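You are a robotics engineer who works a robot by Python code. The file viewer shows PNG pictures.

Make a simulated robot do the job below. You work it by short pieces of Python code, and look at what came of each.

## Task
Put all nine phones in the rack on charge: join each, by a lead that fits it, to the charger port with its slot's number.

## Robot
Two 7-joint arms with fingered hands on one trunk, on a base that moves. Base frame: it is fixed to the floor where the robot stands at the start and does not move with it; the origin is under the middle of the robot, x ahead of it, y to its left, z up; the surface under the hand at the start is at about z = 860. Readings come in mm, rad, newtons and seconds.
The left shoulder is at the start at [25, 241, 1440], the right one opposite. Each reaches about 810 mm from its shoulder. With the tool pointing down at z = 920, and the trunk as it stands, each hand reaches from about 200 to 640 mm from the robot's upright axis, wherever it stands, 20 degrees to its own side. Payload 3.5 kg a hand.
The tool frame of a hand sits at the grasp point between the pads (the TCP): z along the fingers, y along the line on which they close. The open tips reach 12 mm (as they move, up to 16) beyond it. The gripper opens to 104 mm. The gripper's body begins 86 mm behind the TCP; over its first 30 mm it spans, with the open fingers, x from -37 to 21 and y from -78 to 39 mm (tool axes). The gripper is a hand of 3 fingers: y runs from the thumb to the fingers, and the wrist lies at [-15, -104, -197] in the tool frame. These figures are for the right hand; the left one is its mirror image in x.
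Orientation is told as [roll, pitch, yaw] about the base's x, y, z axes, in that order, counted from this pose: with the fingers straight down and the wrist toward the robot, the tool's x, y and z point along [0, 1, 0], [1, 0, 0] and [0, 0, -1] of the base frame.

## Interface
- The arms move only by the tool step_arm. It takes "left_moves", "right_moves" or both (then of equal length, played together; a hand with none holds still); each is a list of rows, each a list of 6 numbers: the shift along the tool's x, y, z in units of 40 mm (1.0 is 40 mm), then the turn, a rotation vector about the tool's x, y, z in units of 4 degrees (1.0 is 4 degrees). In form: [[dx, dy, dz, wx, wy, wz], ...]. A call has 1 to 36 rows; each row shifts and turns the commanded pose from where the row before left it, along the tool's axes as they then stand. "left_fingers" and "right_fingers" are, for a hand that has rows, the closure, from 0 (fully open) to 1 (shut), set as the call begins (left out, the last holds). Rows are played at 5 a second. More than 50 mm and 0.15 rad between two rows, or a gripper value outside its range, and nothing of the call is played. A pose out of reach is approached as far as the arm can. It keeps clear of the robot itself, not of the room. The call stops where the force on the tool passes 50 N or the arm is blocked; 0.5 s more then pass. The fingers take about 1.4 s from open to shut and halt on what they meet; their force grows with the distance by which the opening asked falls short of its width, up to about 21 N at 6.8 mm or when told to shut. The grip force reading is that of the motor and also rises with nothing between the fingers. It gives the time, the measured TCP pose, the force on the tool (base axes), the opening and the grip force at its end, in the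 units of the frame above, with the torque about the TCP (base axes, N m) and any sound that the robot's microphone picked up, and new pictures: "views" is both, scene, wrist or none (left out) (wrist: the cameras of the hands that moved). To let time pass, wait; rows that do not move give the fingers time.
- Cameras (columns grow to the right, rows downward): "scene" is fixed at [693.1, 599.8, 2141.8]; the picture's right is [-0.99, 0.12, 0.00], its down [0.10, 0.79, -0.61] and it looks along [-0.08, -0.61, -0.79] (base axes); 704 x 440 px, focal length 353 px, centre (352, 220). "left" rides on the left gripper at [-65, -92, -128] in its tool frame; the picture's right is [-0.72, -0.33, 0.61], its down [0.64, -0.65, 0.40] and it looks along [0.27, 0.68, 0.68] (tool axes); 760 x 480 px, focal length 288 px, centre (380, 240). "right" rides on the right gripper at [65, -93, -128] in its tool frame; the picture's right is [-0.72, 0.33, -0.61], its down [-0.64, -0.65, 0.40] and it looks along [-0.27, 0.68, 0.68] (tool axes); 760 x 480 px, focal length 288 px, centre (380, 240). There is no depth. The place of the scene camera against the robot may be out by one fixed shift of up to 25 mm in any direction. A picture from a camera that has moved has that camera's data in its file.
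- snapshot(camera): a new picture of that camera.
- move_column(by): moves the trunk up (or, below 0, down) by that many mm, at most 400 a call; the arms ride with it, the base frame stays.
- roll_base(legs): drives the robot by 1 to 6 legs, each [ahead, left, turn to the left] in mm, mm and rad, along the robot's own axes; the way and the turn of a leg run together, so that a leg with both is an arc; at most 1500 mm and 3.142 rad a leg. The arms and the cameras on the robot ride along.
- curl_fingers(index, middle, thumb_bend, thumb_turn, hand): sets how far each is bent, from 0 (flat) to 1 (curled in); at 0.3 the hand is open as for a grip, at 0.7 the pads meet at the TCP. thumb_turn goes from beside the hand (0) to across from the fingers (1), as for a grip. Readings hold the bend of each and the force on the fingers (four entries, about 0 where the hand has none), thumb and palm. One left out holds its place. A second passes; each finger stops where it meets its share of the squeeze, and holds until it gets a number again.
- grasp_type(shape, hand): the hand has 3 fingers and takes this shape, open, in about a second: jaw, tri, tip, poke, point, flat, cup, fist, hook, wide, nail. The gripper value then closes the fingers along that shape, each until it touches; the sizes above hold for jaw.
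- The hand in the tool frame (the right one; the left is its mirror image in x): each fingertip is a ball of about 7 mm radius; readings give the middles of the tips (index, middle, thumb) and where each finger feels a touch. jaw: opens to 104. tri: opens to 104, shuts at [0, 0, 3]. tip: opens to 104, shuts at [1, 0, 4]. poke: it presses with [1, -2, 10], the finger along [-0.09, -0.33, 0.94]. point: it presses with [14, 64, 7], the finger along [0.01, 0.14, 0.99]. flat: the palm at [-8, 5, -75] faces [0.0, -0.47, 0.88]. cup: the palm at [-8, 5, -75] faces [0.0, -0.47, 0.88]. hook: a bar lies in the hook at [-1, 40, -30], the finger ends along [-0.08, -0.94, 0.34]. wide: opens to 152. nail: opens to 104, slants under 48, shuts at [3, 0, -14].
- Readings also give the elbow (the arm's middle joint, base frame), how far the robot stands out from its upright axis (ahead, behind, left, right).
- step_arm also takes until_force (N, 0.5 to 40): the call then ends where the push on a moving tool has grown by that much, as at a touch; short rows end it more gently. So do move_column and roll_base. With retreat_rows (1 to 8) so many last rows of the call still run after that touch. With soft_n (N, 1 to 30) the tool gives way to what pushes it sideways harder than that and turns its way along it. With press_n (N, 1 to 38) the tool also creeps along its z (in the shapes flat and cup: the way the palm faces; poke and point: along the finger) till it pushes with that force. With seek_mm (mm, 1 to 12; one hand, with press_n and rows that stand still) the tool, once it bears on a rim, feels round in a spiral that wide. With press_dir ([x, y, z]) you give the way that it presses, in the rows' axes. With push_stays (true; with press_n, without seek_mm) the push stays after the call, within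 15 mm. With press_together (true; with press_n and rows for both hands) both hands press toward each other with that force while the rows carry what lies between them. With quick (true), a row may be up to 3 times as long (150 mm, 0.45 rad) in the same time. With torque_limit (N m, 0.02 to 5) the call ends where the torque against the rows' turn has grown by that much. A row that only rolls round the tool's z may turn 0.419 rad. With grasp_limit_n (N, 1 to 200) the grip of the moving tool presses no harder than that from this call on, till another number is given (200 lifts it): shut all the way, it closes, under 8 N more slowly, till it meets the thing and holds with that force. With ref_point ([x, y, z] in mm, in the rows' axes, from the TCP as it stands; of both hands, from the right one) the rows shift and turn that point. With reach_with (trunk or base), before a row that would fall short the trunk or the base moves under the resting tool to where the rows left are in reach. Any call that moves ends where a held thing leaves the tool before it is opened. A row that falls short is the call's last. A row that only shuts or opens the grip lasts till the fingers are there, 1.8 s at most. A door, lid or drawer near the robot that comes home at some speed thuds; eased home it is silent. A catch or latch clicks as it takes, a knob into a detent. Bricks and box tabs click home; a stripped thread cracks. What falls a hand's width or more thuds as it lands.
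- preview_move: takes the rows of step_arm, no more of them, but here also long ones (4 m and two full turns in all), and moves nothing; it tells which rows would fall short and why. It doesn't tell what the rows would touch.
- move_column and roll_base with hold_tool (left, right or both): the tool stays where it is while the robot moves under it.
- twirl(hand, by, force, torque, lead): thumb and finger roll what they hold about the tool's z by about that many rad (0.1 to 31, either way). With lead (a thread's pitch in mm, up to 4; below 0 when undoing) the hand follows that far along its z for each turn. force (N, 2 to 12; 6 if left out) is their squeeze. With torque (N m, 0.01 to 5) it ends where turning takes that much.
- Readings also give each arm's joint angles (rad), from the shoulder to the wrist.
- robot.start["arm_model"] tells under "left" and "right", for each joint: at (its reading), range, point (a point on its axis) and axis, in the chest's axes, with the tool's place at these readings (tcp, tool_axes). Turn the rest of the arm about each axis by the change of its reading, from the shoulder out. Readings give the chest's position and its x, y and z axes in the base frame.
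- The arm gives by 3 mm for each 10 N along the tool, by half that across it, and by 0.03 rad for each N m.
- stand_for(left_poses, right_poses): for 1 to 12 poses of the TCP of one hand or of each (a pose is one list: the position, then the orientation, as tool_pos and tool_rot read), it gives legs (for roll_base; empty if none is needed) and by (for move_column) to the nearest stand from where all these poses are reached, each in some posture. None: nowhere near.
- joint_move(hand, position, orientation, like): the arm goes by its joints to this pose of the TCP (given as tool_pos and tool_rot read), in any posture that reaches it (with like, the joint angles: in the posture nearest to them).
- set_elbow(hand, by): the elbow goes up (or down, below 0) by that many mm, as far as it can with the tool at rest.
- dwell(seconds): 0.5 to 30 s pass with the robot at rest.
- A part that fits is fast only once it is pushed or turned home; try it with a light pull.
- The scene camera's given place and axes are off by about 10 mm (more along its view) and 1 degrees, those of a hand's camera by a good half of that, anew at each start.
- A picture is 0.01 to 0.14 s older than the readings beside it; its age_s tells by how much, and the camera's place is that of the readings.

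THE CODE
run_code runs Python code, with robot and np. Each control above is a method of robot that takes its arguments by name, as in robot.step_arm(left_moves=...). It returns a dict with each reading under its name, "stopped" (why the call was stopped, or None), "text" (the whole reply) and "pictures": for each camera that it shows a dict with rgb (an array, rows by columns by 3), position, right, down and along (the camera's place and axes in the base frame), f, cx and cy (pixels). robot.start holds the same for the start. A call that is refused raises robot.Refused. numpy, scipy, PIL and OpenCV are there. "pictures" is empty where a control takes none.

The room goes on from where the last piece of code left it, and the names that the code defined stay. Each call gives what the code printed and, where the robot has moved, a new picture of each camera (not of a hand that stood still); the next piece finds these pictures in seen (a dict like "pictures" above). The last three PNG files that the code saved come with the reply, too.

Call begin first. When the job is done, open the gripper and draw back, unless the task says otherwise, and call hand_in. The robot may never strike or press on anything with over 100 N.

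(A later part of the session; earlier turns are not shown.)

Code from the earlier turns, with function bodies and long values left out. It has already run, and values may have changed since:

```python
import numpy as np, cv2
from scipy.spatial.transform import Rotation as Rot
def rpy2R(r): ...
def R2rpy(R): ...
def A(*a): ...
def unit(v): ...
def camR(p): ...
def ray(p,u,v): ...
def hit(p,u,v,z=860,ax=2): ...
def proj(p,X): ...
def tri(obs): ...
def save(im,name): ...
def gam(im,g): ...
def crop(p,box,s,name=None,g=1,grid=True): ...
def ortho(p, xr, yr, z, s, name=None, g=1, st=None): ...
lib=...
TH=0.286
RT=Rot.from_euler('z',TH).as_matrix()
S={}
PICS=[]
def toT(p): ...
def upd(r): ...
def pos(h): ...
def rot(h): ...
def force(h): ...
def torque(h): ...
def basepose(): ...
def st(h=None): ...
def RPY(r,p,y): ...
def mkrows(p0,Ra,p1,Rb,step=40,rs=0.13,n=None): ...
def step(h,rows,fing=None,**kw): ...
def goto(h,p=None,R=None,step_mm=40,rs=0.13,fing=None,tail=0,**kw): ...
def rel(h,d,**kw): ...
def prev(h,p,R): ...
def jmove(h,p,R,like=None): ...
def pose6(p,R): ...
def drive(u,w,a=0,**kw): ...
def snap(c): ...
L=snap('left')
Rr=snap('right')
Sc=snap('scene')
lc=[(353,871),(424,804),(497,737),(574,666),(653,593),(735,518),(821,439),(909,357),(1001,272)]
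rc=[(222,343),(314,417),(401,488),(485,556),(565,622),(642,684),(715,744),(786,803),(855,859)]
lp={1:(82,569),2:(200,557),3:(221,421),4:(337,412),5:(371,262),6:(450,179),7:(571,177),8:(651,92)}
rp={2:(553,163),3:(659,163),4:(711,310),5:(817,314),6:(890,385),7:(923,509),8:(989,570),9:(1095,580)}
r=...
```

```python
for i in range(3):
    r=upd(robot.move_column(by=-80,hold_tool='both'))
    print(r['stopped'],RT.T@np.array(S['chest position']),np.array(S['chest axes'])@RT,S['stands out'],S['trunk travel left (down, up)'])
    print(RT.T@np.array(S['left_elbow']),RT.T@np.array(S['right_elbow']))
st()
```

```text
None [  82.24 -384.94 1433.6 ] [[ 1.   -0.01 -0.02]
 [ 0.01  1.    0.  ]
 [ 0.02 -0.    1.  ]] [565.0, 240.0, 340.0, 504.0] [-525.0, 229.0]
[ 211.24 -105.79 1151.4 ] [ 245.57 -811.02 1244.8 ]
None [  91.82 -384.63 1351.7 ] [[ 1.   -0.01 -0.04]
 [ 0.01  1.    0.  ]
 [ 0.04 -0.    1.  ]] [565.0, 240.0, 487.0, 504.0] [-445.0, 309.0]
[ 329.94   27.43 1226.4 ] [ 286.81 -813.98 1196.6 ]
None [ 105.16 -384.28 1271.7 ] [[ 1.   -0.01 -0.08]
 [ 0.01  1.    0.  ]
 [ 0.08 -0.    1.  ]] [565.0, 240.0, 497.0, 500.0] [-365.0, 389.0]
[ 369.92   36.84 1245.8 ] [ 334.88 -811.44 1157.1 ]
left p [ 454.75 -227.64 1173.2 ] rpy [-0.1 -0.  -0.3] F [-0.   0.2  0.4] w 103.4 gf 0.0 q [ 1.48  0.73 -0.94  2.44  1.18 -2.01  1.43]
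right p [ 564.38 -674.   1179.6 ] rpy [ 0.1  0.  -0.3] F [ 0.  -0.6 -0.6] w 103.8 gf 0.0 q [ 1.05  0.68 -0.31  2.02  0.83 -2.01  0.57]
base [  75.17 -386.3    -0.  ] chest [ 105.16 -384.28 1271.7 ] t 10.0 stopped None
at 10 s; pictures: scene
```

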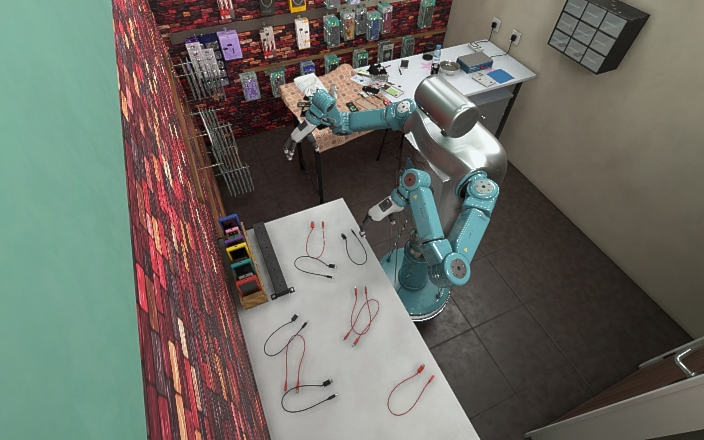

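```python
lib = r'''
AM=robot.start['arm_model']
from scipy.optimize import least_squares
def _rod(a,t):
    K=np.array([[0,-a[2],a[1]],[a[2],0,-a[0]],[-a[1],a[0],0]]);return np.eye(3)+np.sin(t)*K+(1-np.cos(t))*K@K
_AM={h:dict(at=np.array(AM[h]['at']),pt=np.array(AM[h]['point']),ax=np.array([unit(a) for a in AM[h]['axis']]),tcp=np.array(AM[h]['tcp']),R=np.array(AM[h]['tool_axes']).T,rng=np.array(AM[h]['range'])) for h in AM}
def chest():
    return RT.T@np.array(S['chest position']), RT.T@np.array(S['chest axes']).T
def fk(h,q,ch=None,full=False):
    m=_AM[h];cp,cR=ch or chest();R=cR.copy();p=cp.copy();pts=[];axs=[]
    for i in range(7):
        pts.append(R@m['pt'][i]+p);axs.append(R@m['ax'][i])
        Ri=_rod(m['ax'][i],q[i]-m['at'][i]);p=p+R@(m['pt'][i]-Ri@m['pt'][i]);R=R@Ri
    if full:return R@m['tcp']+p,R@m['R'],np.array(pts),np.array(axs)
    return R@m['tcp']+p,R@m['R']
def ik(h,p,R,q0=None,ch=None,marg=0.03,wq=0.5):
    m=_AM[h];lo=m['rng'][:,0]+marg;hi=m['rng'][:,1]-marg
    q0=np.clip(np.array(S[h+'_joint angles'] if q0 is None else q0,float),lo+1e-3,hi-1e-3)
    def f(q):
        a,B=fk(h,q,ch);return np.r_[a-p,200*Rot.from_matrix(B@R.T).as_rotvec(),wq*(q-q0)]
    def J(q):
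        a,B,pts,axs=fk(h,q,ch,True);return np.r_[np.cross(axs,a-pts).T,200*axs.T,wq*np.eye(7)]
    s=least_squares(f,q0,jac=J,bounds=(lo,hi),max_nfev=60)
    return s.x,np.linalg.norm(s.fun[:6])
def ikm(h,p,R,ch=None,n=6,q0=None):
    rs=np.random.RandomState(0);m=_AM[h];best=None
    for i in range(n):
        q,e=ik(h,np.array(p,float),R,q0 if i==0 else rs.uniform(m['rng'][:,0]*0.6+m['rng'][:,1]*0.1,m['rng'][:,1]*0.6),ch)
        if best is None or e<best[1]-0.2:best=(q,e)
        if e<0.5:break
    return best
'''
open('lib2.py','w').write(lib); exec(lib)
for h in ('left','right'):
    a,B=fk(h,S[h+'_joint angles']);print(a-pos(h),Rot.from_matrix(B@rot(h).T).as_rotvec())
goto('left',(640,-200,1100),RPY(0,-15,0))
goto('right',(640,-640,1100),RPY(0,-15,0))
for i in range(2):
    r=upd(robot.move_column(by=-70,hold_tool='both'))
    print(r['stopped'],RT.T@np.array(S['chest position']),np.array(S['chest axes'])@RT,S['stands out'],S['trunk travel left (down, up)'])
    print(RT.T@np.array(S['left_elbow']),RT.T@np.array(S['right_elbow']))
st()
```

```text
[ 0.36 -0.39  0.21] [-0. -0.  0.]
[-0.58  0.53 -0.25] [-0. -0.  0.]
None [ 124.9  -384.87 1202.5 ] [[ 0.99 -0.01 -0.13]
 [ 0.01  1.    0.  ]
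 [ 0.13 -0.    0.99]] [634.0, 240.0, 509.0, 501.0] [-295.0, 459.0]
[ 375.34   52.44 1168.3 ] [ 347.67 -813.32 1076.5 ]
None [ 146.54 -385.71 1133.9 ] [[ 0.98 -0.01 -0.19]
 [ 0.01  1.    0.  ]
 [ 0.19 -0.    0.98]] [634.0, 240.0, 504.0, 493.0] [-225.0, 529.0]
[ 402.95   46.72 1134.6 ] [ 392.14 -802.11 1046.  ]
left p [ 641.53 -200.74 1100.1 ] rpy [  0.1 -15.   -0.1] F [-0.2  0.9  0.9] w 103.4 gf 0.0 q [ 1.71  0.76 -1.02  2.05  0.91 -1.68  1.05]
right p [ 638.95 -640.16 1100.7 ] rpy [ -0.2 -14.8   0.1] F [ 0.   0.1 -0.4] w 103.9 gf 0.1 q [ 1.31  0.67 -0.43  2.05  0.73 -1.87  0.65]
base [  75.17 -386.3    -0.  ] chest [ 146.54 -385.71 1133.9 ] t 16.3 stopped None
at 16 s; pictures: scene, right, left
```

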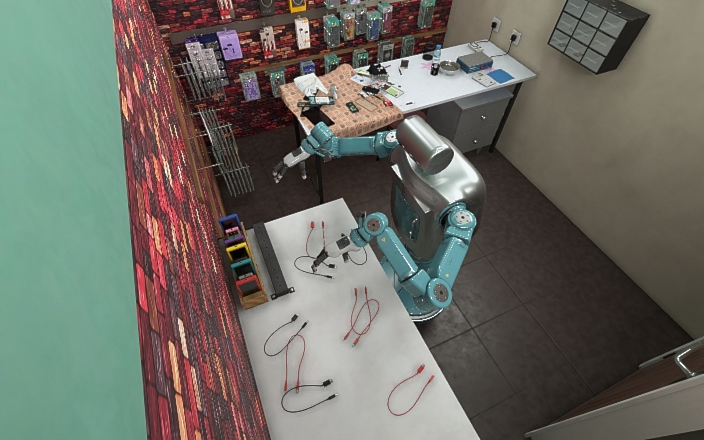

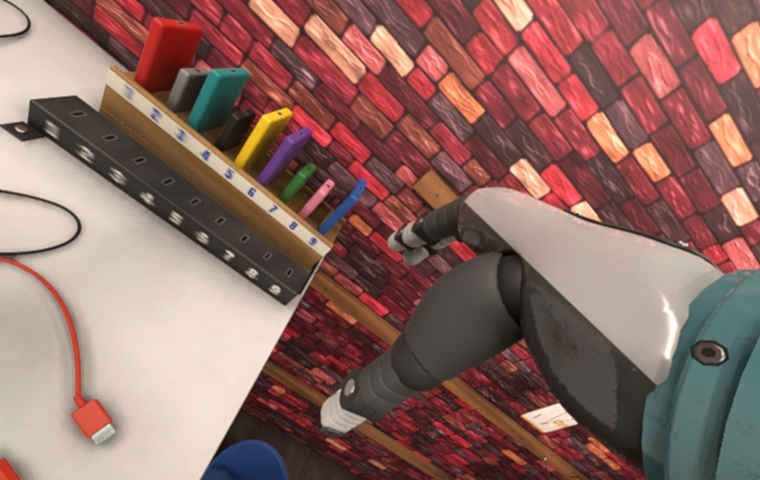

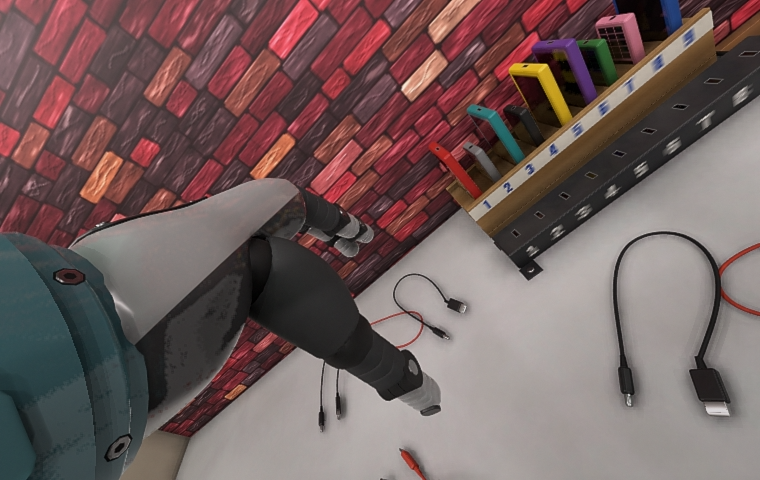

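```python
upd(robot.move_column(by=60,hold_tool='both'))
drive(135,-420,hold_tool='both'); st()
CAL=[]
def calrun(h,poses):
    for p,r in poses:
        R=RPY(*r)
        q,e=ik(h,A(*p),R)
        if e>2: print('skip',p,r,e);continue
        goto(h,p,R,tail=2)
        CAL.append(snap(h))
goto('left',(560,-60,1120),RPY(0,-15,0))
calrun('right',[((700,-600,1100),(0,-15,0)),((740,-560,1060),(0,-5,-25)),((740,-500,1130),(-20,-10,-10)),((720,-480,1040),(20,-20,-20)),((740,-640,1040),(25,-10,15)),((720,-680,1120),(0,-30,25)),((760,-560,1150),(15,10,0)),((700,-430,1100),(-25,-25,-35)),((740,-560,1000),(0,-25,0)),((760,-600,1120),(40,0,0))])
goto('right',(560,-760,1120),RPY(0,-15,0))
ims=[cv2.resize(p['rgb'],None,fx=0.6,fy=0.6,interpolation=cv2.INTER_AREA) for p in CAL]
def sheet(ims,n,name):
    ims=list(ims)
    H=max(i.shape[0] for i in ims);W=max(i.shape[1] for i in ims)
    ims=[np.pad(i,((0,H-i.shape[0]+2),(0,W-i.shape[1]+2),(0,0))) for i in ims]
    while len(ims)%n: ims.append(np.zeros_like(ims[0]))
    save(np.vstack([np.hstack(ims[i:i+n]) for i in range(0,len(ims),n)]),name)
sheet(ims,3,'a.png');st()
```

```text
left p [ 642.07 -201.   1100.5 ] rpy [  0.1 -14.8  -0.1] F [0.3 0.  0.2] w 103.4 gf 0.0 q [ 1.5   0.98 -1.03  2.29  0.86 -1.59  1.14]
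right p [ 637.32 -639.68 1101.3 ] rpy [ -0.2 -14.7   0.1] F [ 0.   0.4 -0.1] w 103.9 gf 0.1 q [ 1.08  0.67 -0.48  2.29  0.65 -1.9   0.8 ]
base [ 137.66 -416.24   -0.01] chest [ 187.44 -417.12 1191.4 ] t 20.3 stopped None
skip (700, -430, 1100) (-25, -25, -35) 5.819310825682435
left p [ 560.47  -57.76 1120.  ] rpy [  0.2 -15.1  -0.1] F [ 0.6 -0.1 -1.4] w 103.4 gf 0.1 q [ 1.32  1.73 -0.79  2.42  1.26 -1.12  0.84]
right p [ 563.09 -759.2  1118.7 ] rpy [ -0.4 -15.    0.2] F [0.  0.  0.2] w 103.9 gf 0.1 q [ 1.56  1.61 -1.    2.44  1.21 -1.23  0.9 ]
base [ 137.73 -416.37   -0.01] chest [ 186.41 -417.76 1189.3 ] t 38.7 stopped None
at 39 s; pictures: scene, right, left, a.png
```

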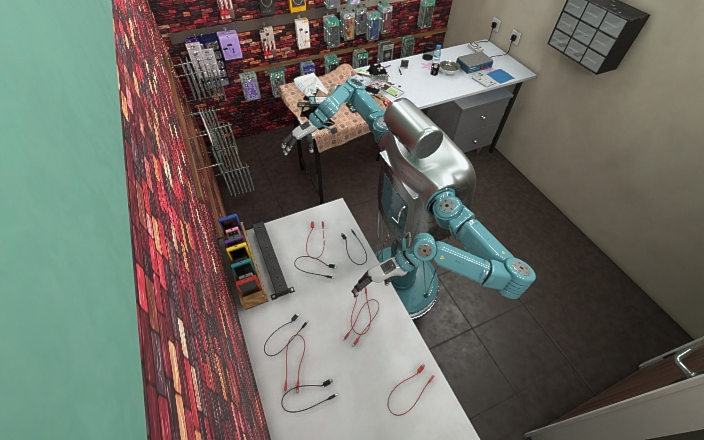

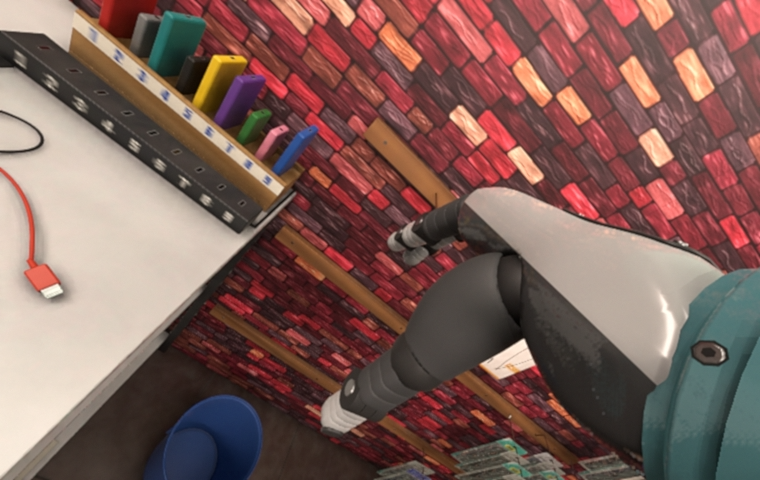

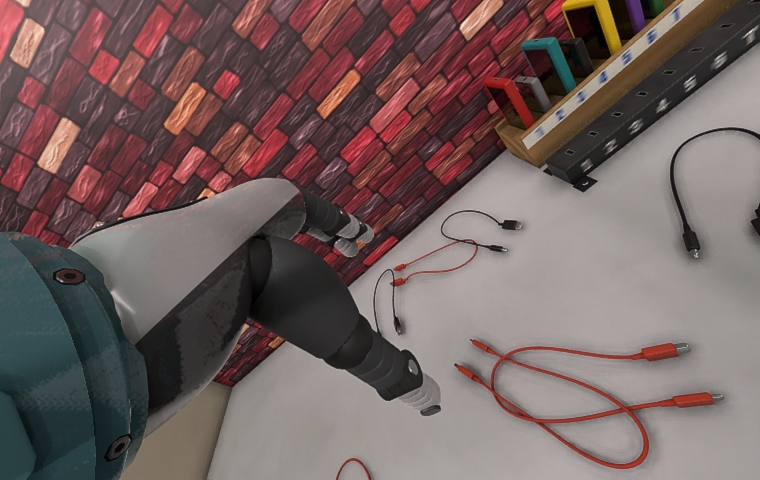

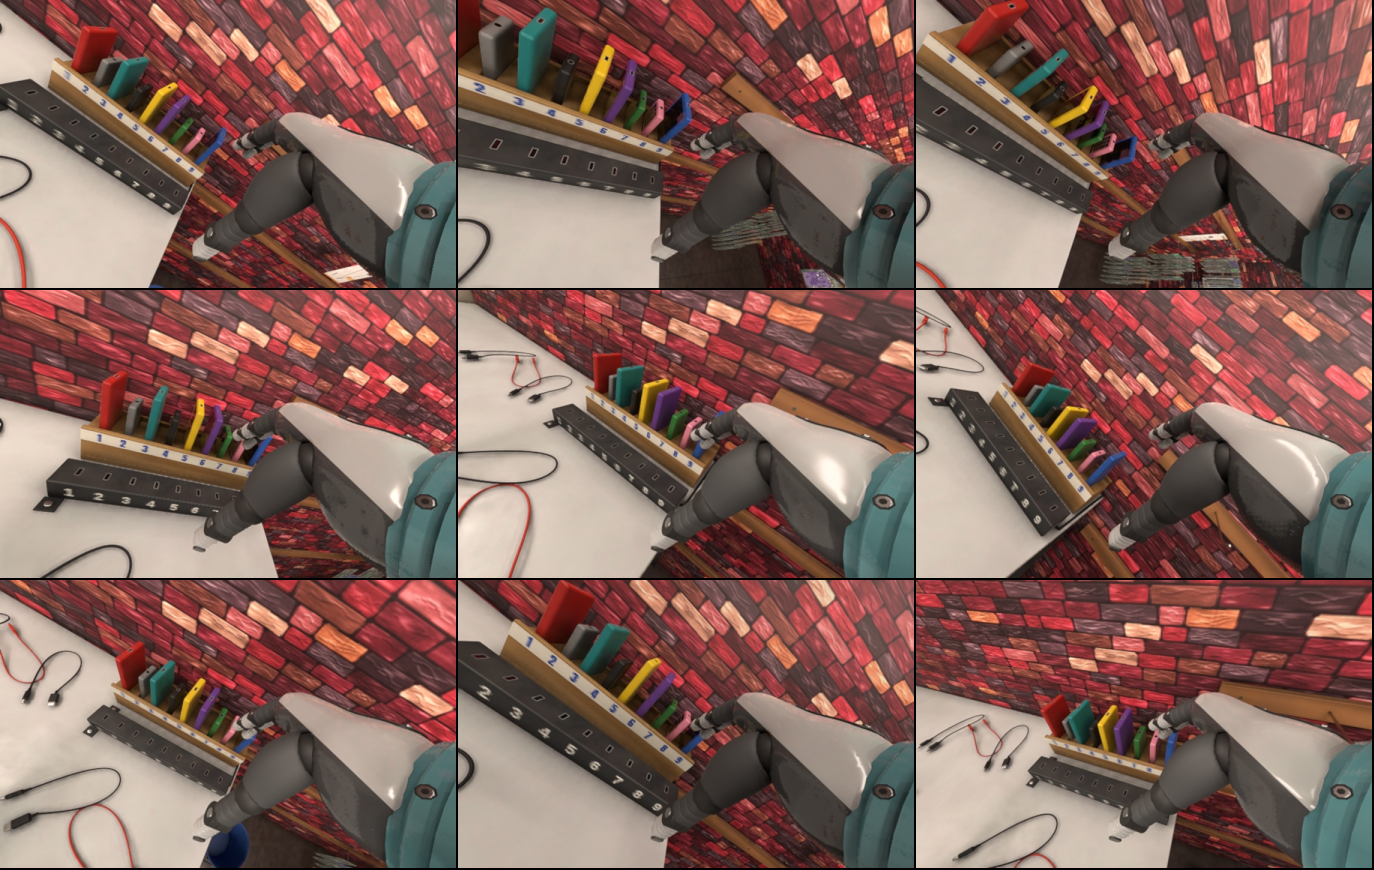

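```python
n0=len(CAL)
goto('right',(560,-840,1120),RPY(0,-15,0))
calrun('left',[((700,-300,1100),(0,-15,0)),((740,-340,1060),(0,-5,25)),((740,-400,1130),(20,-10,10)),((720,-420,1040),(-20,-20,20)),((740,-260,1040),(-25,-10,-15)),((720,-240,1120),(0,-30,-25)),((760,-340,1150),(-15,10,0)),((740,-440,1100),(15,-25,25)),((740,-360,1000),(0,-25,0)),((760,-320,1120),(-40,0,0))])
sheet([cv2.resize(p['rgb'],None,fx=0.6,fy=0.6,interpolation=cv2.INTER_AREA) for p in CAL[n0:]],3,'a.png');st()
```

```text
goto off left [-4.31  0.95  0.1 ] 0.003
left p [ 755.69 -319.05 1120.1 ] rpy [-40.    0.1   0.1] F [-0.7  0.6  0. ] w 103.4 gf 0.0 q [ 1.76  0.74 -1.41  1.57  1.47 -0.87  1.13]
right p [ 556.49 -840.85 1120.1 ] rpy [  0.3 -15.2  -0. ] F [ 0.5 -0.3  1.1] w 103.9 gf 0.1 q [ 1.61  1.82 -1.12  2.28  1.38 -1.02  0.56]
base [ 137.73 -416.37   -0.01] chest [ 185.74 -418.29 1192.6 ] t 58.2 stopped None
at 58 s; pictures: scene, right, left, a.png
```

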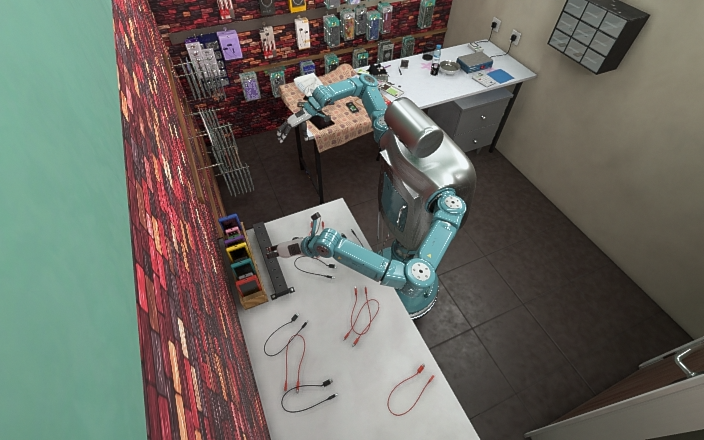

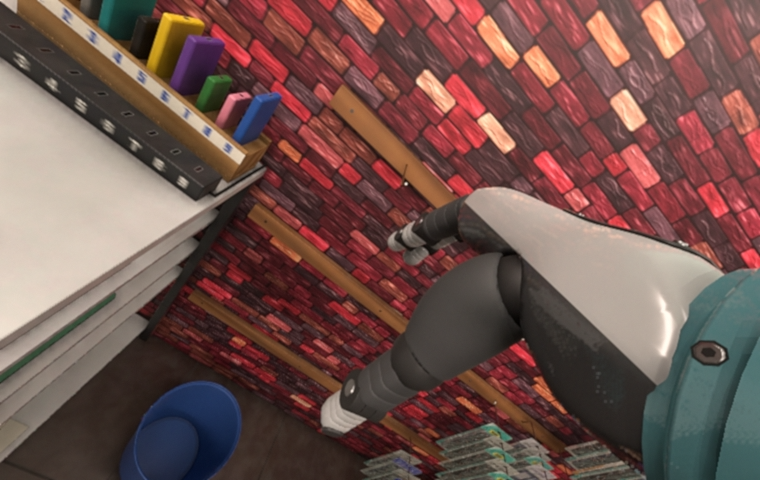

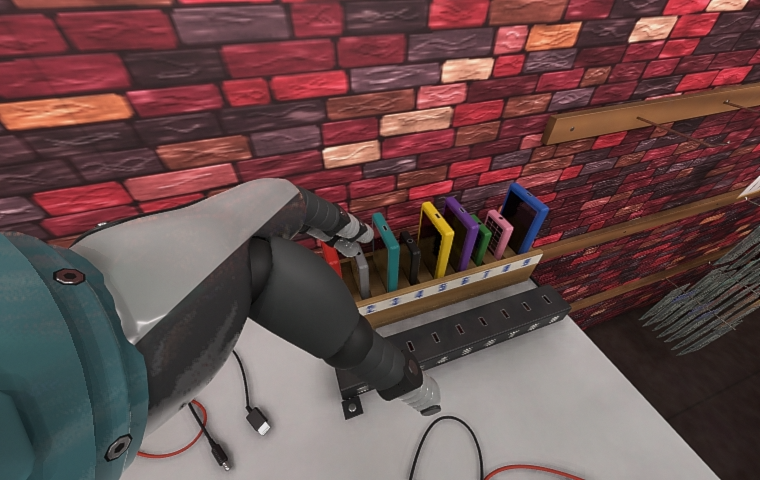

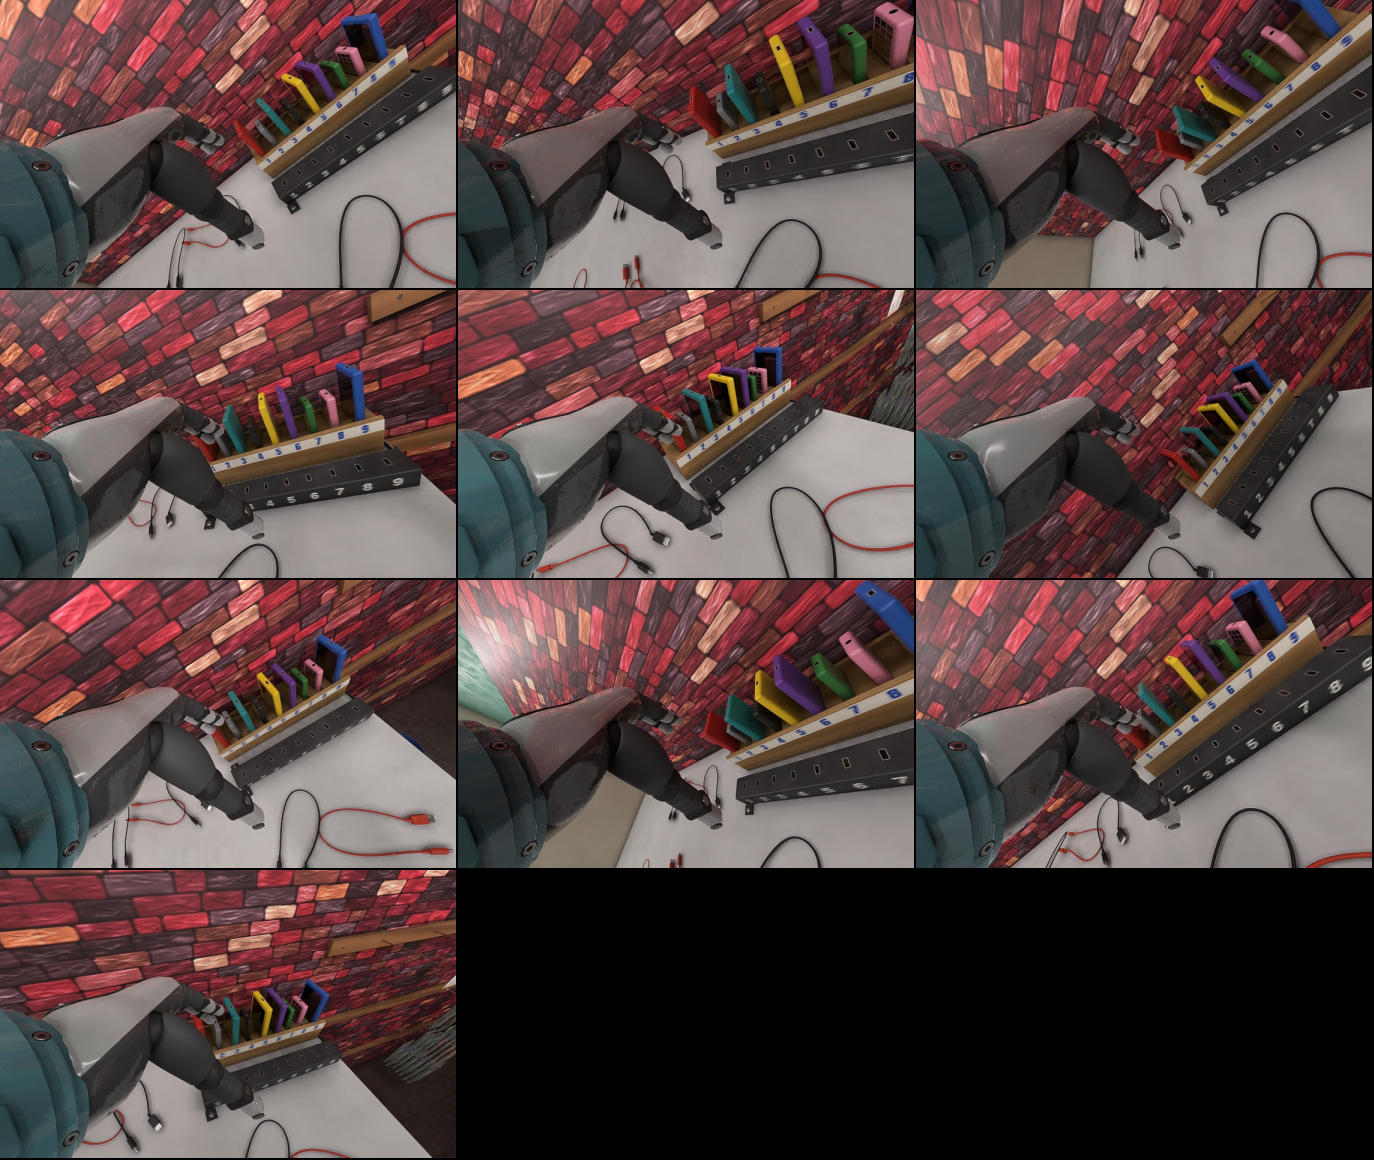

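```python
import scipy.sparse as sp
HM={}
m=np.full((480,760),255,np.uint8)
cv2.fillPoly(m,[np.array([(378,228),(440,198),(480,175),(530,180),(760,250),(760,480),(620,480),(500,370),(410,400),(335,448),(308,425),(325,370),(400,310),(395,275)])],0);HM['right']=m
m=np.full((480,760),255,np.uint8)
cv2.fillPoly(m,[np.array([(386,228),(340,195),(290,168),(230,170),(0,215),(0,480),(170,480),(260,350),(350,395),(425,428),(452,410),(440,355),(370,300),(375,265)])],0);HM['left']=m
sift=cv2.SIFT_create(nfeatures=2500,contrastThreshold=0.02)
KP=[]
for p in CAL:
    g=cv2.cvtColor(p['rgb'],cv2.COLOR_RGB2GRAY)
    g2=cv2.resize(g,None,fx=1,fy=1)
    k,d=sift.detectAndCompute(g2,HM[p['cam']]);KP.append((np.array([x.pt for x in k])-0.25,d))
def rays(p,uv):
    d=np.c_[(uv[:,0]-p['cx'])/p['f'],(uv[:,1]-p['cy'])/p['f'],np.ones(len(uv))]@camR(p).T;return d/np.linalg.norm(d,axis=1)[:,None]
bf=cv2.BFMatcher();pairs=[]
for i in range(len(CAL)):
  for j in range(i+1,len(CAL)):
    mm=[a for a,b in bf.knnMatch(KP[i][1],KP[j][1],k=2) if a.distance<0.75*b.distance]
    if not mm:continue
    a=np.array([x.queryIdx for x in mm]);b=np.array([x.trainIdx for x in mm])
    d1=rays(CAL[i],KP[i][0][a]);d2=rays(CAL[j],KP[j][0][b]);t=CAL[j]['position']-CAL[i]['position']
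    c=(d1*d2).sum(1);s1=((d1@t)-c*(d2@t))/(1-c*c+1e-9);s2=(c*(d1@t)-(d2@t))/(1-c*c+1e-9)
    X1=CAL[i]['position']+d1*s1[:,None];X2=CAL[j]['position']+d2*s2[:,None]
    ok=(s1>100)&(s2>100)&(s1<900)&(np.linalg.norm(X1-X2,axis=1)<0.03*s1)&(c<0.998)&(X1[:,0]<1100)
    for k in np.where(ok)[0]:pairs.append((i,j,*KP[i][0][a[k]],*KP[j][0][b[k]]))
pairs=np.array(pairs);print(len(pairs))
I=pairs[:,0].astype(int);J=pairs[:,1].astype(int)
cid=np.array([0 if p['cam']=='left' else 1 for p in CAL])
print(np.bincount(cid[I]+cid[J]))
CP=np.array([p['position'] for p in CAL]);CR=np.array([camR(p) for p in CAL])
def cams(x):
    c=x[:20].reshape(2,10)[cid];e=x[20:].reshape(-1,6)
    Pp=CP+np.einsum('nij,nj->ni',CR,c[:,:3]+e[:,:3]);Rr=CR@Rot.from_rotvec((c[:,3:6]+e[:,3:])/1000).as_matrix()
    return Pp,Rr,c
def rr(x,idx,uv):
    Pp,Rr,c=cams(x);c=c[idx]
    n=(uv-np.array([379.5,239.5])-c[:,8:10])/(287.7+c[:,6:7]);n=n*(1+c[:,7:8]/1000*(n**2).sum(1)[:,None])
    d=np.einsum('nij,nj->ni',Rr[idx],np.c_[n,np.ones(len(n))]);return Pp[idx],d/np.linalg.norm(d,axis=1)[:,None]
def epi(x):
    o1,d1=rr(x,I,pairs[:,2:4]);o2,d2=rr(x,J,pairs[:,4:6]);t=o2-o1;t/=np.linalg.norm(t,axis=1)[:,None]
    n1=np.cross(t,d1);n2=np.cross(t,d2)
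    return 288*(n1*d2).sum(1)/np.sqrt((n1**2).sum(1)+(n2**2).sum(1))
def fun(x):
    r=epi(x);r=np.sign(r)*np.sqrt(np.log1p((r/0.4)**2))
    c=x[:20].reshape(2,10);e=x[20:].reshape(-1,6)
    return np.r_[r,(c/np.array([6,6,6,12,12,12,2,10,.5,.5])).ravel(),(e/np.array([.3,.3,.3,1,1,1])).ravel()]
x=np.zeros(20+6*len(CAL))
x=least_squares(lambda x:np.r_[epi(x)/2,x[:20]/np.tile([6,6,6,12,12,12,.1,1,.1,.1],2),x[20:]*10],x,loss='soft_l1',max_nfev=15).x
s=least_squares(fun,x,max_nfev=30);x=s.x
print(x[:20].reshape(2,10));print(x[20:].reshape(-1,6).std(0));print(np.median(np.abs(epi(x))),np.median(np.abs(epi(x*0))))
print(np.sqrt(np.diag(np.linalg.inv(s.jac.T@s.jac)))[:20].reshape(2,10))
XC=x.copy()
```

```text
28578
[11414  6350 10814]
[[  0.26  -3.09 -12.42   2.91   1.7    1.35   0.08  -0.71  -0.07  -0.26]
 [  0.35  -8.23  -7.81   9.47  -6.21  15.41   0.25  -0.66  -0.06  -0.04]]
[0.2  0.33 0.41 0.73 0.63 0.93]
0.07196738059975716 1.3565429436550693
[[0.3  0.33 0.52 0.8  0.75 0.63 0.23 0.4  0.12 0.16]
 [0.31 0.34 0.51 0.78 0.76 0.64 0.24 0.4  0.12 0.15]]
at 58 s; pictures: none, as the robot has not moved
```

```python
def fun2(x):
    r=epi(x);r=np.sign(r)*np.sqrt(np.log1p((r/0.3)**2))
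    c=x[:20].reshape(2,10);e=x[20:].reshape(-1,6)
    return np.r_[r,(c/np.array([8,8,8,12,12,12,.02,.02,.05,.05])).ravel(),(e/np.array([.3,.3,.3,1,1,1])).ravel()]
XC=least_squares(fun2,XC,max_nfev=20).x;print(XC[:20].reshape(2,10),np.median(np.abs(epi(XC))))
HE={'left':XC[:6].copy(),'right':XC[10:16].copy()}
def corr(p,e=np.zeros(6)):
    if p['cam']=='scene':return p
    if 'raw' not in p:p['raw']=(p['position'].copy(),camR(p))
    o,R=p['raw'];c=HE[p['cam']]+e
    p['position']=o+R@c[:3];R2=R@Rot.from_rotvec(c[3:]/1000).as_matrix()
    p['right'],p['down'],p['along']=R2.T;p['cx']=379.5;p['cy']=239.5
    return p
_snap=snap
def snap(c): return corr(_snap(c))
for i,p in enumerate(CAL):corr(p,XC[20:].reshape(-1,6)[i])
corr(L);corr(Rr)
CH=np.array([tri([(L,360+lc[i][0]/5-.4,lc[i][1]/5-.4),(Rr,90+rc[i][0]/4-.4,rc[i][1]/4-.4)])[0] for i in range(9)]);print(CH)
for i in range(2,9):
    print('ph',i,*tri([(L,360+lp[i][0]/5,lp[i][1]/5),(Rr,90+rp[i][0]/4,rp[i][1]/4)]))
print('screw',*tri([(L,360+399/5,992/5),(Rr,90+84/4,400/4)]))
CAMT={}
for h in ('left','right'):
    ps=[p for p in CAL if p['cam']==h]
    CAMT[h]=(np.mean([p['tR'].T@(p['position']-p['tp']) for p in ps],0),Rot.from_matrix([p['tR'].T@camR(p) for p in ps]).mean().as_matrix());print(h,*CAMT[h])
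z=CH[:,2].mean()
sheet([ortho(CAL[i],(780,850),(-660,-260),z,3,g=0.7) for i in (1,2,7,10,11,12)],1,'a.png')
```

```text
[[  0.31  -3.09 -12.71   1.87   1.63   1.33  -0.    -0.    -0.01  -0.02]
 [  0.45  -8.26  -7.77   9.02  -6.15  15.36   0.    -0.    -0.01   0.01]] 0.07162306775961078
[[ 814.08 -305.15  899.02]
 [ 814.09 -343.11  899.39]
 [ 814.44 -380.44  898.77]
 [ 814.2  -418.41  898.96]
 [ 814.15 -456.18  898.7 ]
 [ 814.28 -493.78  898.45]
 [ 813.3  -531.38  899.13]
 [ 813.31 -569.25  898.85]
 [ 813.59 -607.27  898.47]]
ph 2 [ 918.91 -343.91  988.98] [array([-0.6 , -0.45]), array([-0.35,  0.95])]
ph 3 [ 918.94 -381.56 1023.23] [array([-0.62, -0.5 ]), array([-0.38,  0.97])]
ph 4 [ 920.25 -419.15  988.43] [array([-0.46, -0.35]), array([-0.28,  0.66])]
ph 5 [ 918.63 -457.39 1023.18] [array([-0.73, -0.61]), array([-0.47,  1.04])]
ph 6 [ 918.25 -495.   1022.98] [array([-0.76, -0.64]), array([-0.49,  1.02])]
ph 7 [ 917.85 -532.91  988.23] [array([-0.9, -0.7]), array([-0.55,  1.11])]
ph 8 [ 918.77 -570.62  987.95] [array([-0.83, -0.64]), array([-0.5 ,  0.98])]
screw [ 777.52 -286.18  864.73] [array([-0.73, -0.45]), array([-0.44,  1.08])]
left [ -70.64  -99.19 -138.6 ] [[-0.72  0.64  0.27]
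 [-0.33 -0.65  0.68]
 [ 0.61  0.4   0.68]]
right [  72.2   -92.23 -137.02] [[-0.73 -0.63 -0.26]
 [ 0.32 -0.65  0.69]
 [-0.6   0.42  0.68]]
at 58 s; pictures: a.png
```

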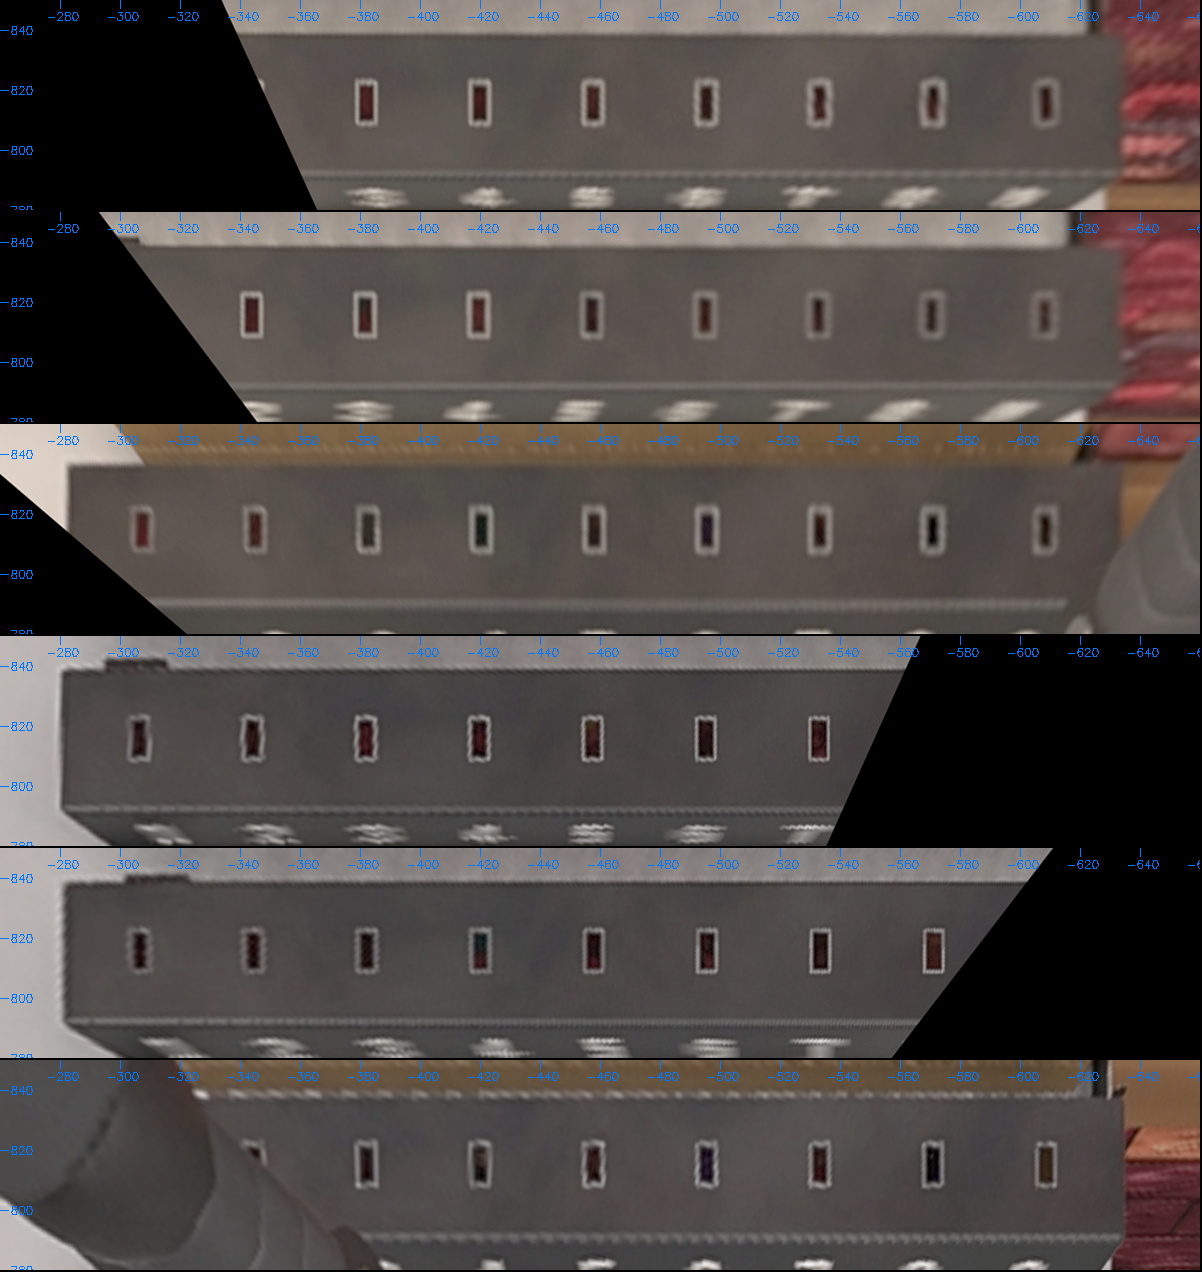

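```python
def patch(p,C,e1,e2,h1,h2,s):
    a,b=np.meshgrid(np.arange(-h2*s,h2*s+1)/s,np.arange(-h1*s,h1*s+1)/s)
    X=C-b[...,None]*np.array(e1,float)-a[...,None]*np.array(e2,float)
    uv=proj(p,X).astype(np.float32)
    return cv2.remap(np.ascontiguousarray(p['rgb']),uv[...,0],uv[...,1],cv2.INTER_CUBIC)
def visible(p,X,m=12):
    u,v=proj(p,X)
    return (X-p['position'])@p['along']>0 and m<u<760-m and m<v<480-m and HM[p['cam']][int(v),int(u)]>0
def findrect(p,C,inner,outer,bright_rim,s=5,rng=3.5):
    g=patch(p,C,(1,0,0),(0,1,0),outer[0]/2+1.5+rng,outer[1]/2+1.2+rng,s).astype(np.float32)
    g=g.max(2) if not bright_rim else g.min(2)
    a,b=np.meshgrid(np.arange(-int((outer[1]/2+1.2)*s),int((outer[1]/2+1.2)*s)+1)/s,np.arange(-int((outer[0]/2+1.5)*s),int((outer[0]/2+1.5)*s)+1)/s)
    T=np.zeros_like(a,dtype=np.float32)
    if bright_rim:T[(abs(b)<outer[0]/2)&(abs(a)<outer[1]/2)]=1.5
    T[(abs(b)<inner[0]/2)&(abs(a)<inner[1]/2)]=-1
    T=cv2.GaussianBlur(T,(0,0),0.5*s)
    r=cv2.matchTemplate(g,T,cv2.TM_CCOEFF_NORMED);i,j=np.unravel_index(r.argmax(),r.shape)
    return C+A(-(i-(r.shape[0]-1)/2)/s,-(j-(r.shape[1]-1)/2)/s,0),r.max()
def refine(C,pics,inner,outer,br,thr=0.6):
    for it in range(2):
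        obs=[]
        for p in pics:
            if not visible(p,C):continue
            X,sc=findrect(p,C,inner,outer,br)
            if sc>thr:obs.append((p,*proj(p,X)))
        while len(obs)>=2:
            C2,res=tri(obs);e=np.linalg.norm(res,axis=1)
            if e.max()<0.7:break
            obs.pop(int(e.argmax()))
        C=C2
    return C,len(obs),e.mean()
CH=CH+A(1,-1,1)
for i in range(9):
    CH[i],n,e=refine(CH[i],CAL,(13,5),(15,7),True);print(i+1,CH[i],n,round(e,2))
PH=np.array([[920,CH[i][1],1024 if i+1 in(1,3,5,6,9) else 989] for i in range(9)])
for i in range(9):
    PH[i],n,e=refine(PH[i],CAL,(8,3),(9,4),False);print(i+1,PH[i],n,round(e,2))
ims=[]
for k in (1,2,7,10,11,16):
    for i in range(9):ims.append(gam(patch(CAL[k],PH[i],(1,0,0),(0,1,0),12,9,7),0.7))
sheet(ims,9,'a.png')
```

```text
1 [ 816.57 -305.67  897.53] 14 0.15
2 [ 816.62 -343.61  897.43] 16 0.13
3 [ 816.53 -381.58  897.47] 17 0.14
4 [ 816.58 -419.55  897.43] 19 0.13
5 [ 816.6  -457.5   897.37] 19 0.13
6 [ 816.62 -495.48  897.33] 19 0.16
7 [ 816.64 -533.4   897.3 ] 17 0.15
8 [ 816.6  -571.37  897.31] 15 0.14
9 [ 816.61 -609.36  897.19] 14 0.13
1 [ 921.44 -305.76 1023.48] 8 0.08
2 [ 921.61 -343.7   988.39] 10 0.11
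3 [ 921.47 -381.78 1023.39] 17 0.12
Traceback (most recent call last):
  File "code12", line 38, in <module>
    PH[i],n,e=refine(PH[i],CAL,(8,3),(9,4),False);print(i+1,PH[i],n,round(e,2))
              ~~~~~~^^^^^^^^^^^^^^^^^^^^^^^^^^^^^
  File "code12", line 31, in refine
    C=C2
      ^^
UnboundLocalError: cannot access local variable 'C2' where it is not associated with a value
at 58 s; pictures: none, as the robot has not moved
```

```python
for i in range(4,9):
    PH[i],n,e=refine(PH[i],CAL,(8,3),(9,4),False);print(i+1,PH[i],n,round(e,2))
PH[3]=A(921.6,CH[3][1]-0.15,988.3)
ims=[]
for k in (1,2,7,10,11,16):
    for i in range(9):ims.append(gam(patch(CAL[k],PH[i],(1,0,0),(0,1,0),12,9,7),0.7))
sheet(ims,9,'a.png')
```

```text
5 [ 921.48 -457.67 1023.29] 19 0.1
6 [ 921.4  -495.64 1023.27] 19 0.12
7 [ 921.54 -533.38  988.3 ] 16 0.17
8 [ 921.69 -571.49  988.07] 14 0.16
9 [ 921.47 -609.53 1023.2 ] 11 0.15
at 58 s; pictures: a.png
```

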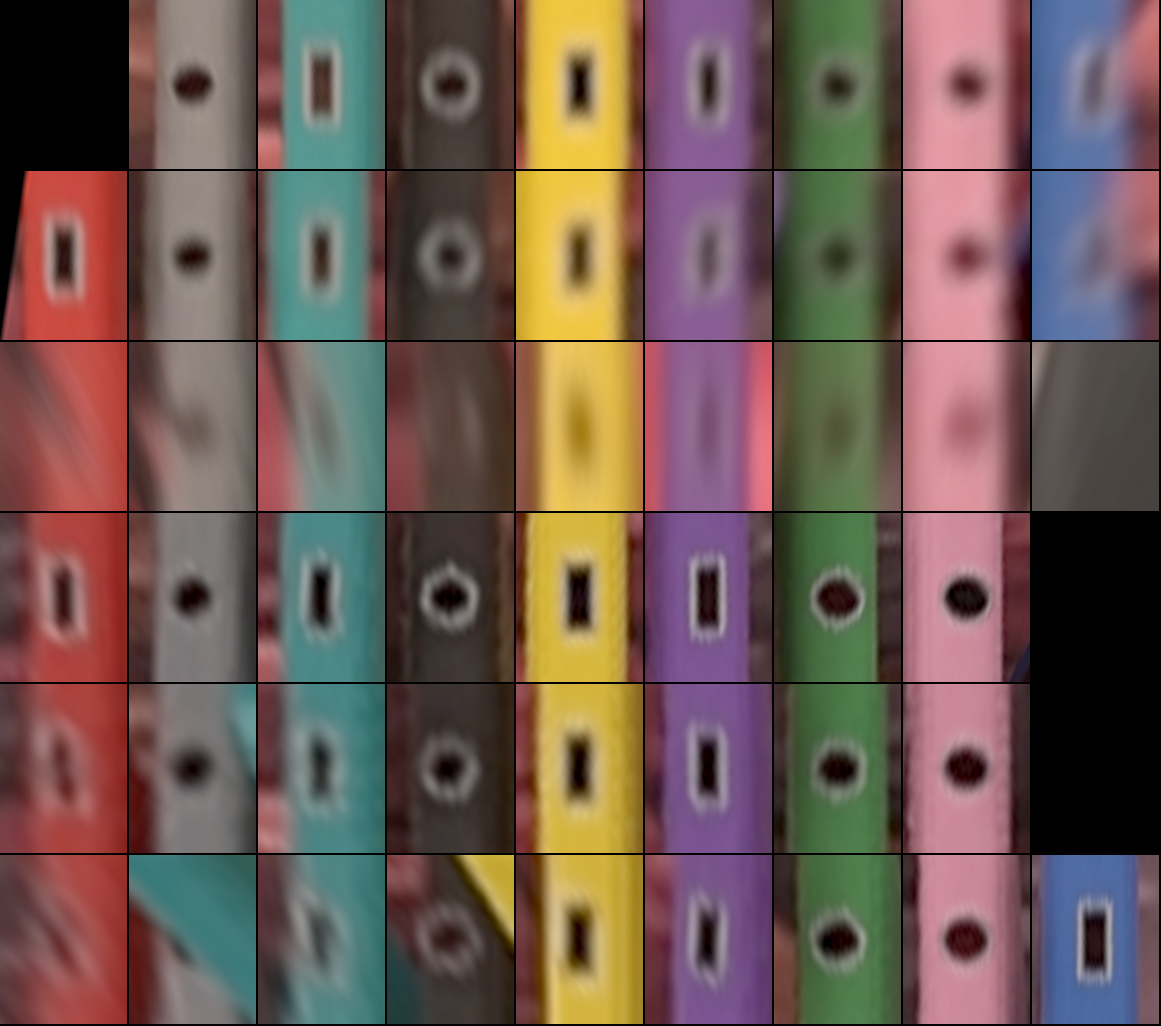

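```python
PH[3]=A(921.6,-419.6,988.3)
V=[]
for p,r in [((640,-260,1000),(0,0,0)),((620,-270,930),(0,10,0)),((590,-400,930),(0,10,0)),((600,-440,960),(15,10,20))]:
    R=RPY(*r);q,e=ik('left',A(*p),R);print(e,q)
    if e<2:
        goto('left',p,R,tail=2);V.append(snap('left'))
sheet([v['rgb'] for v in V],2,'a.png')
ortho(V[-1],(400,800),(-680,-240),865,3,'b.png')
st()
```

```text
0.0022692318922880998 [ 1.81  0.8  -1.66  2.11  0.98 -1.38  1.4 ]
goto off left [ 4.94  1.03 -2.1 ] 0.006
0.00020381419729569703 [ 1.74  0.74 -1.76  2.04  1.05 -1.31  1.41]
0.0009309534840816206 [ 1.71  0.33 -1.72  1.93  1.05 -1.46  1.67]
0.0016007096923382467 [ 1.76 -0.05 -1.7   1.48  1.24 -1.8   1.75]
left p [ 599.58 -440.86  960.8 ] rpy [14.7 10.  19.9] F [-0.1  0.8  0.1] w 103.4 gf 0.1 q [ 1.76 -0.05 -1.7   1.49  1.24 -1.79  1.75]
right p [ 556.49 -840.85 1120.1 ] rpy [  0.2 -15.2  -0.1] F [ 1.1 -0.  -0.1] w 103.9 gf 0.1 q [ 1.61  1.82 -1.12  2.28  1.38 -1.02  0.56]
base [ 137.73 -416.37   -0.01] chest [ 186.49 -418.2  1192.8 ] t 63.6 stopped None
at 64 s; pictures: scene, left, a.png, b.png
```

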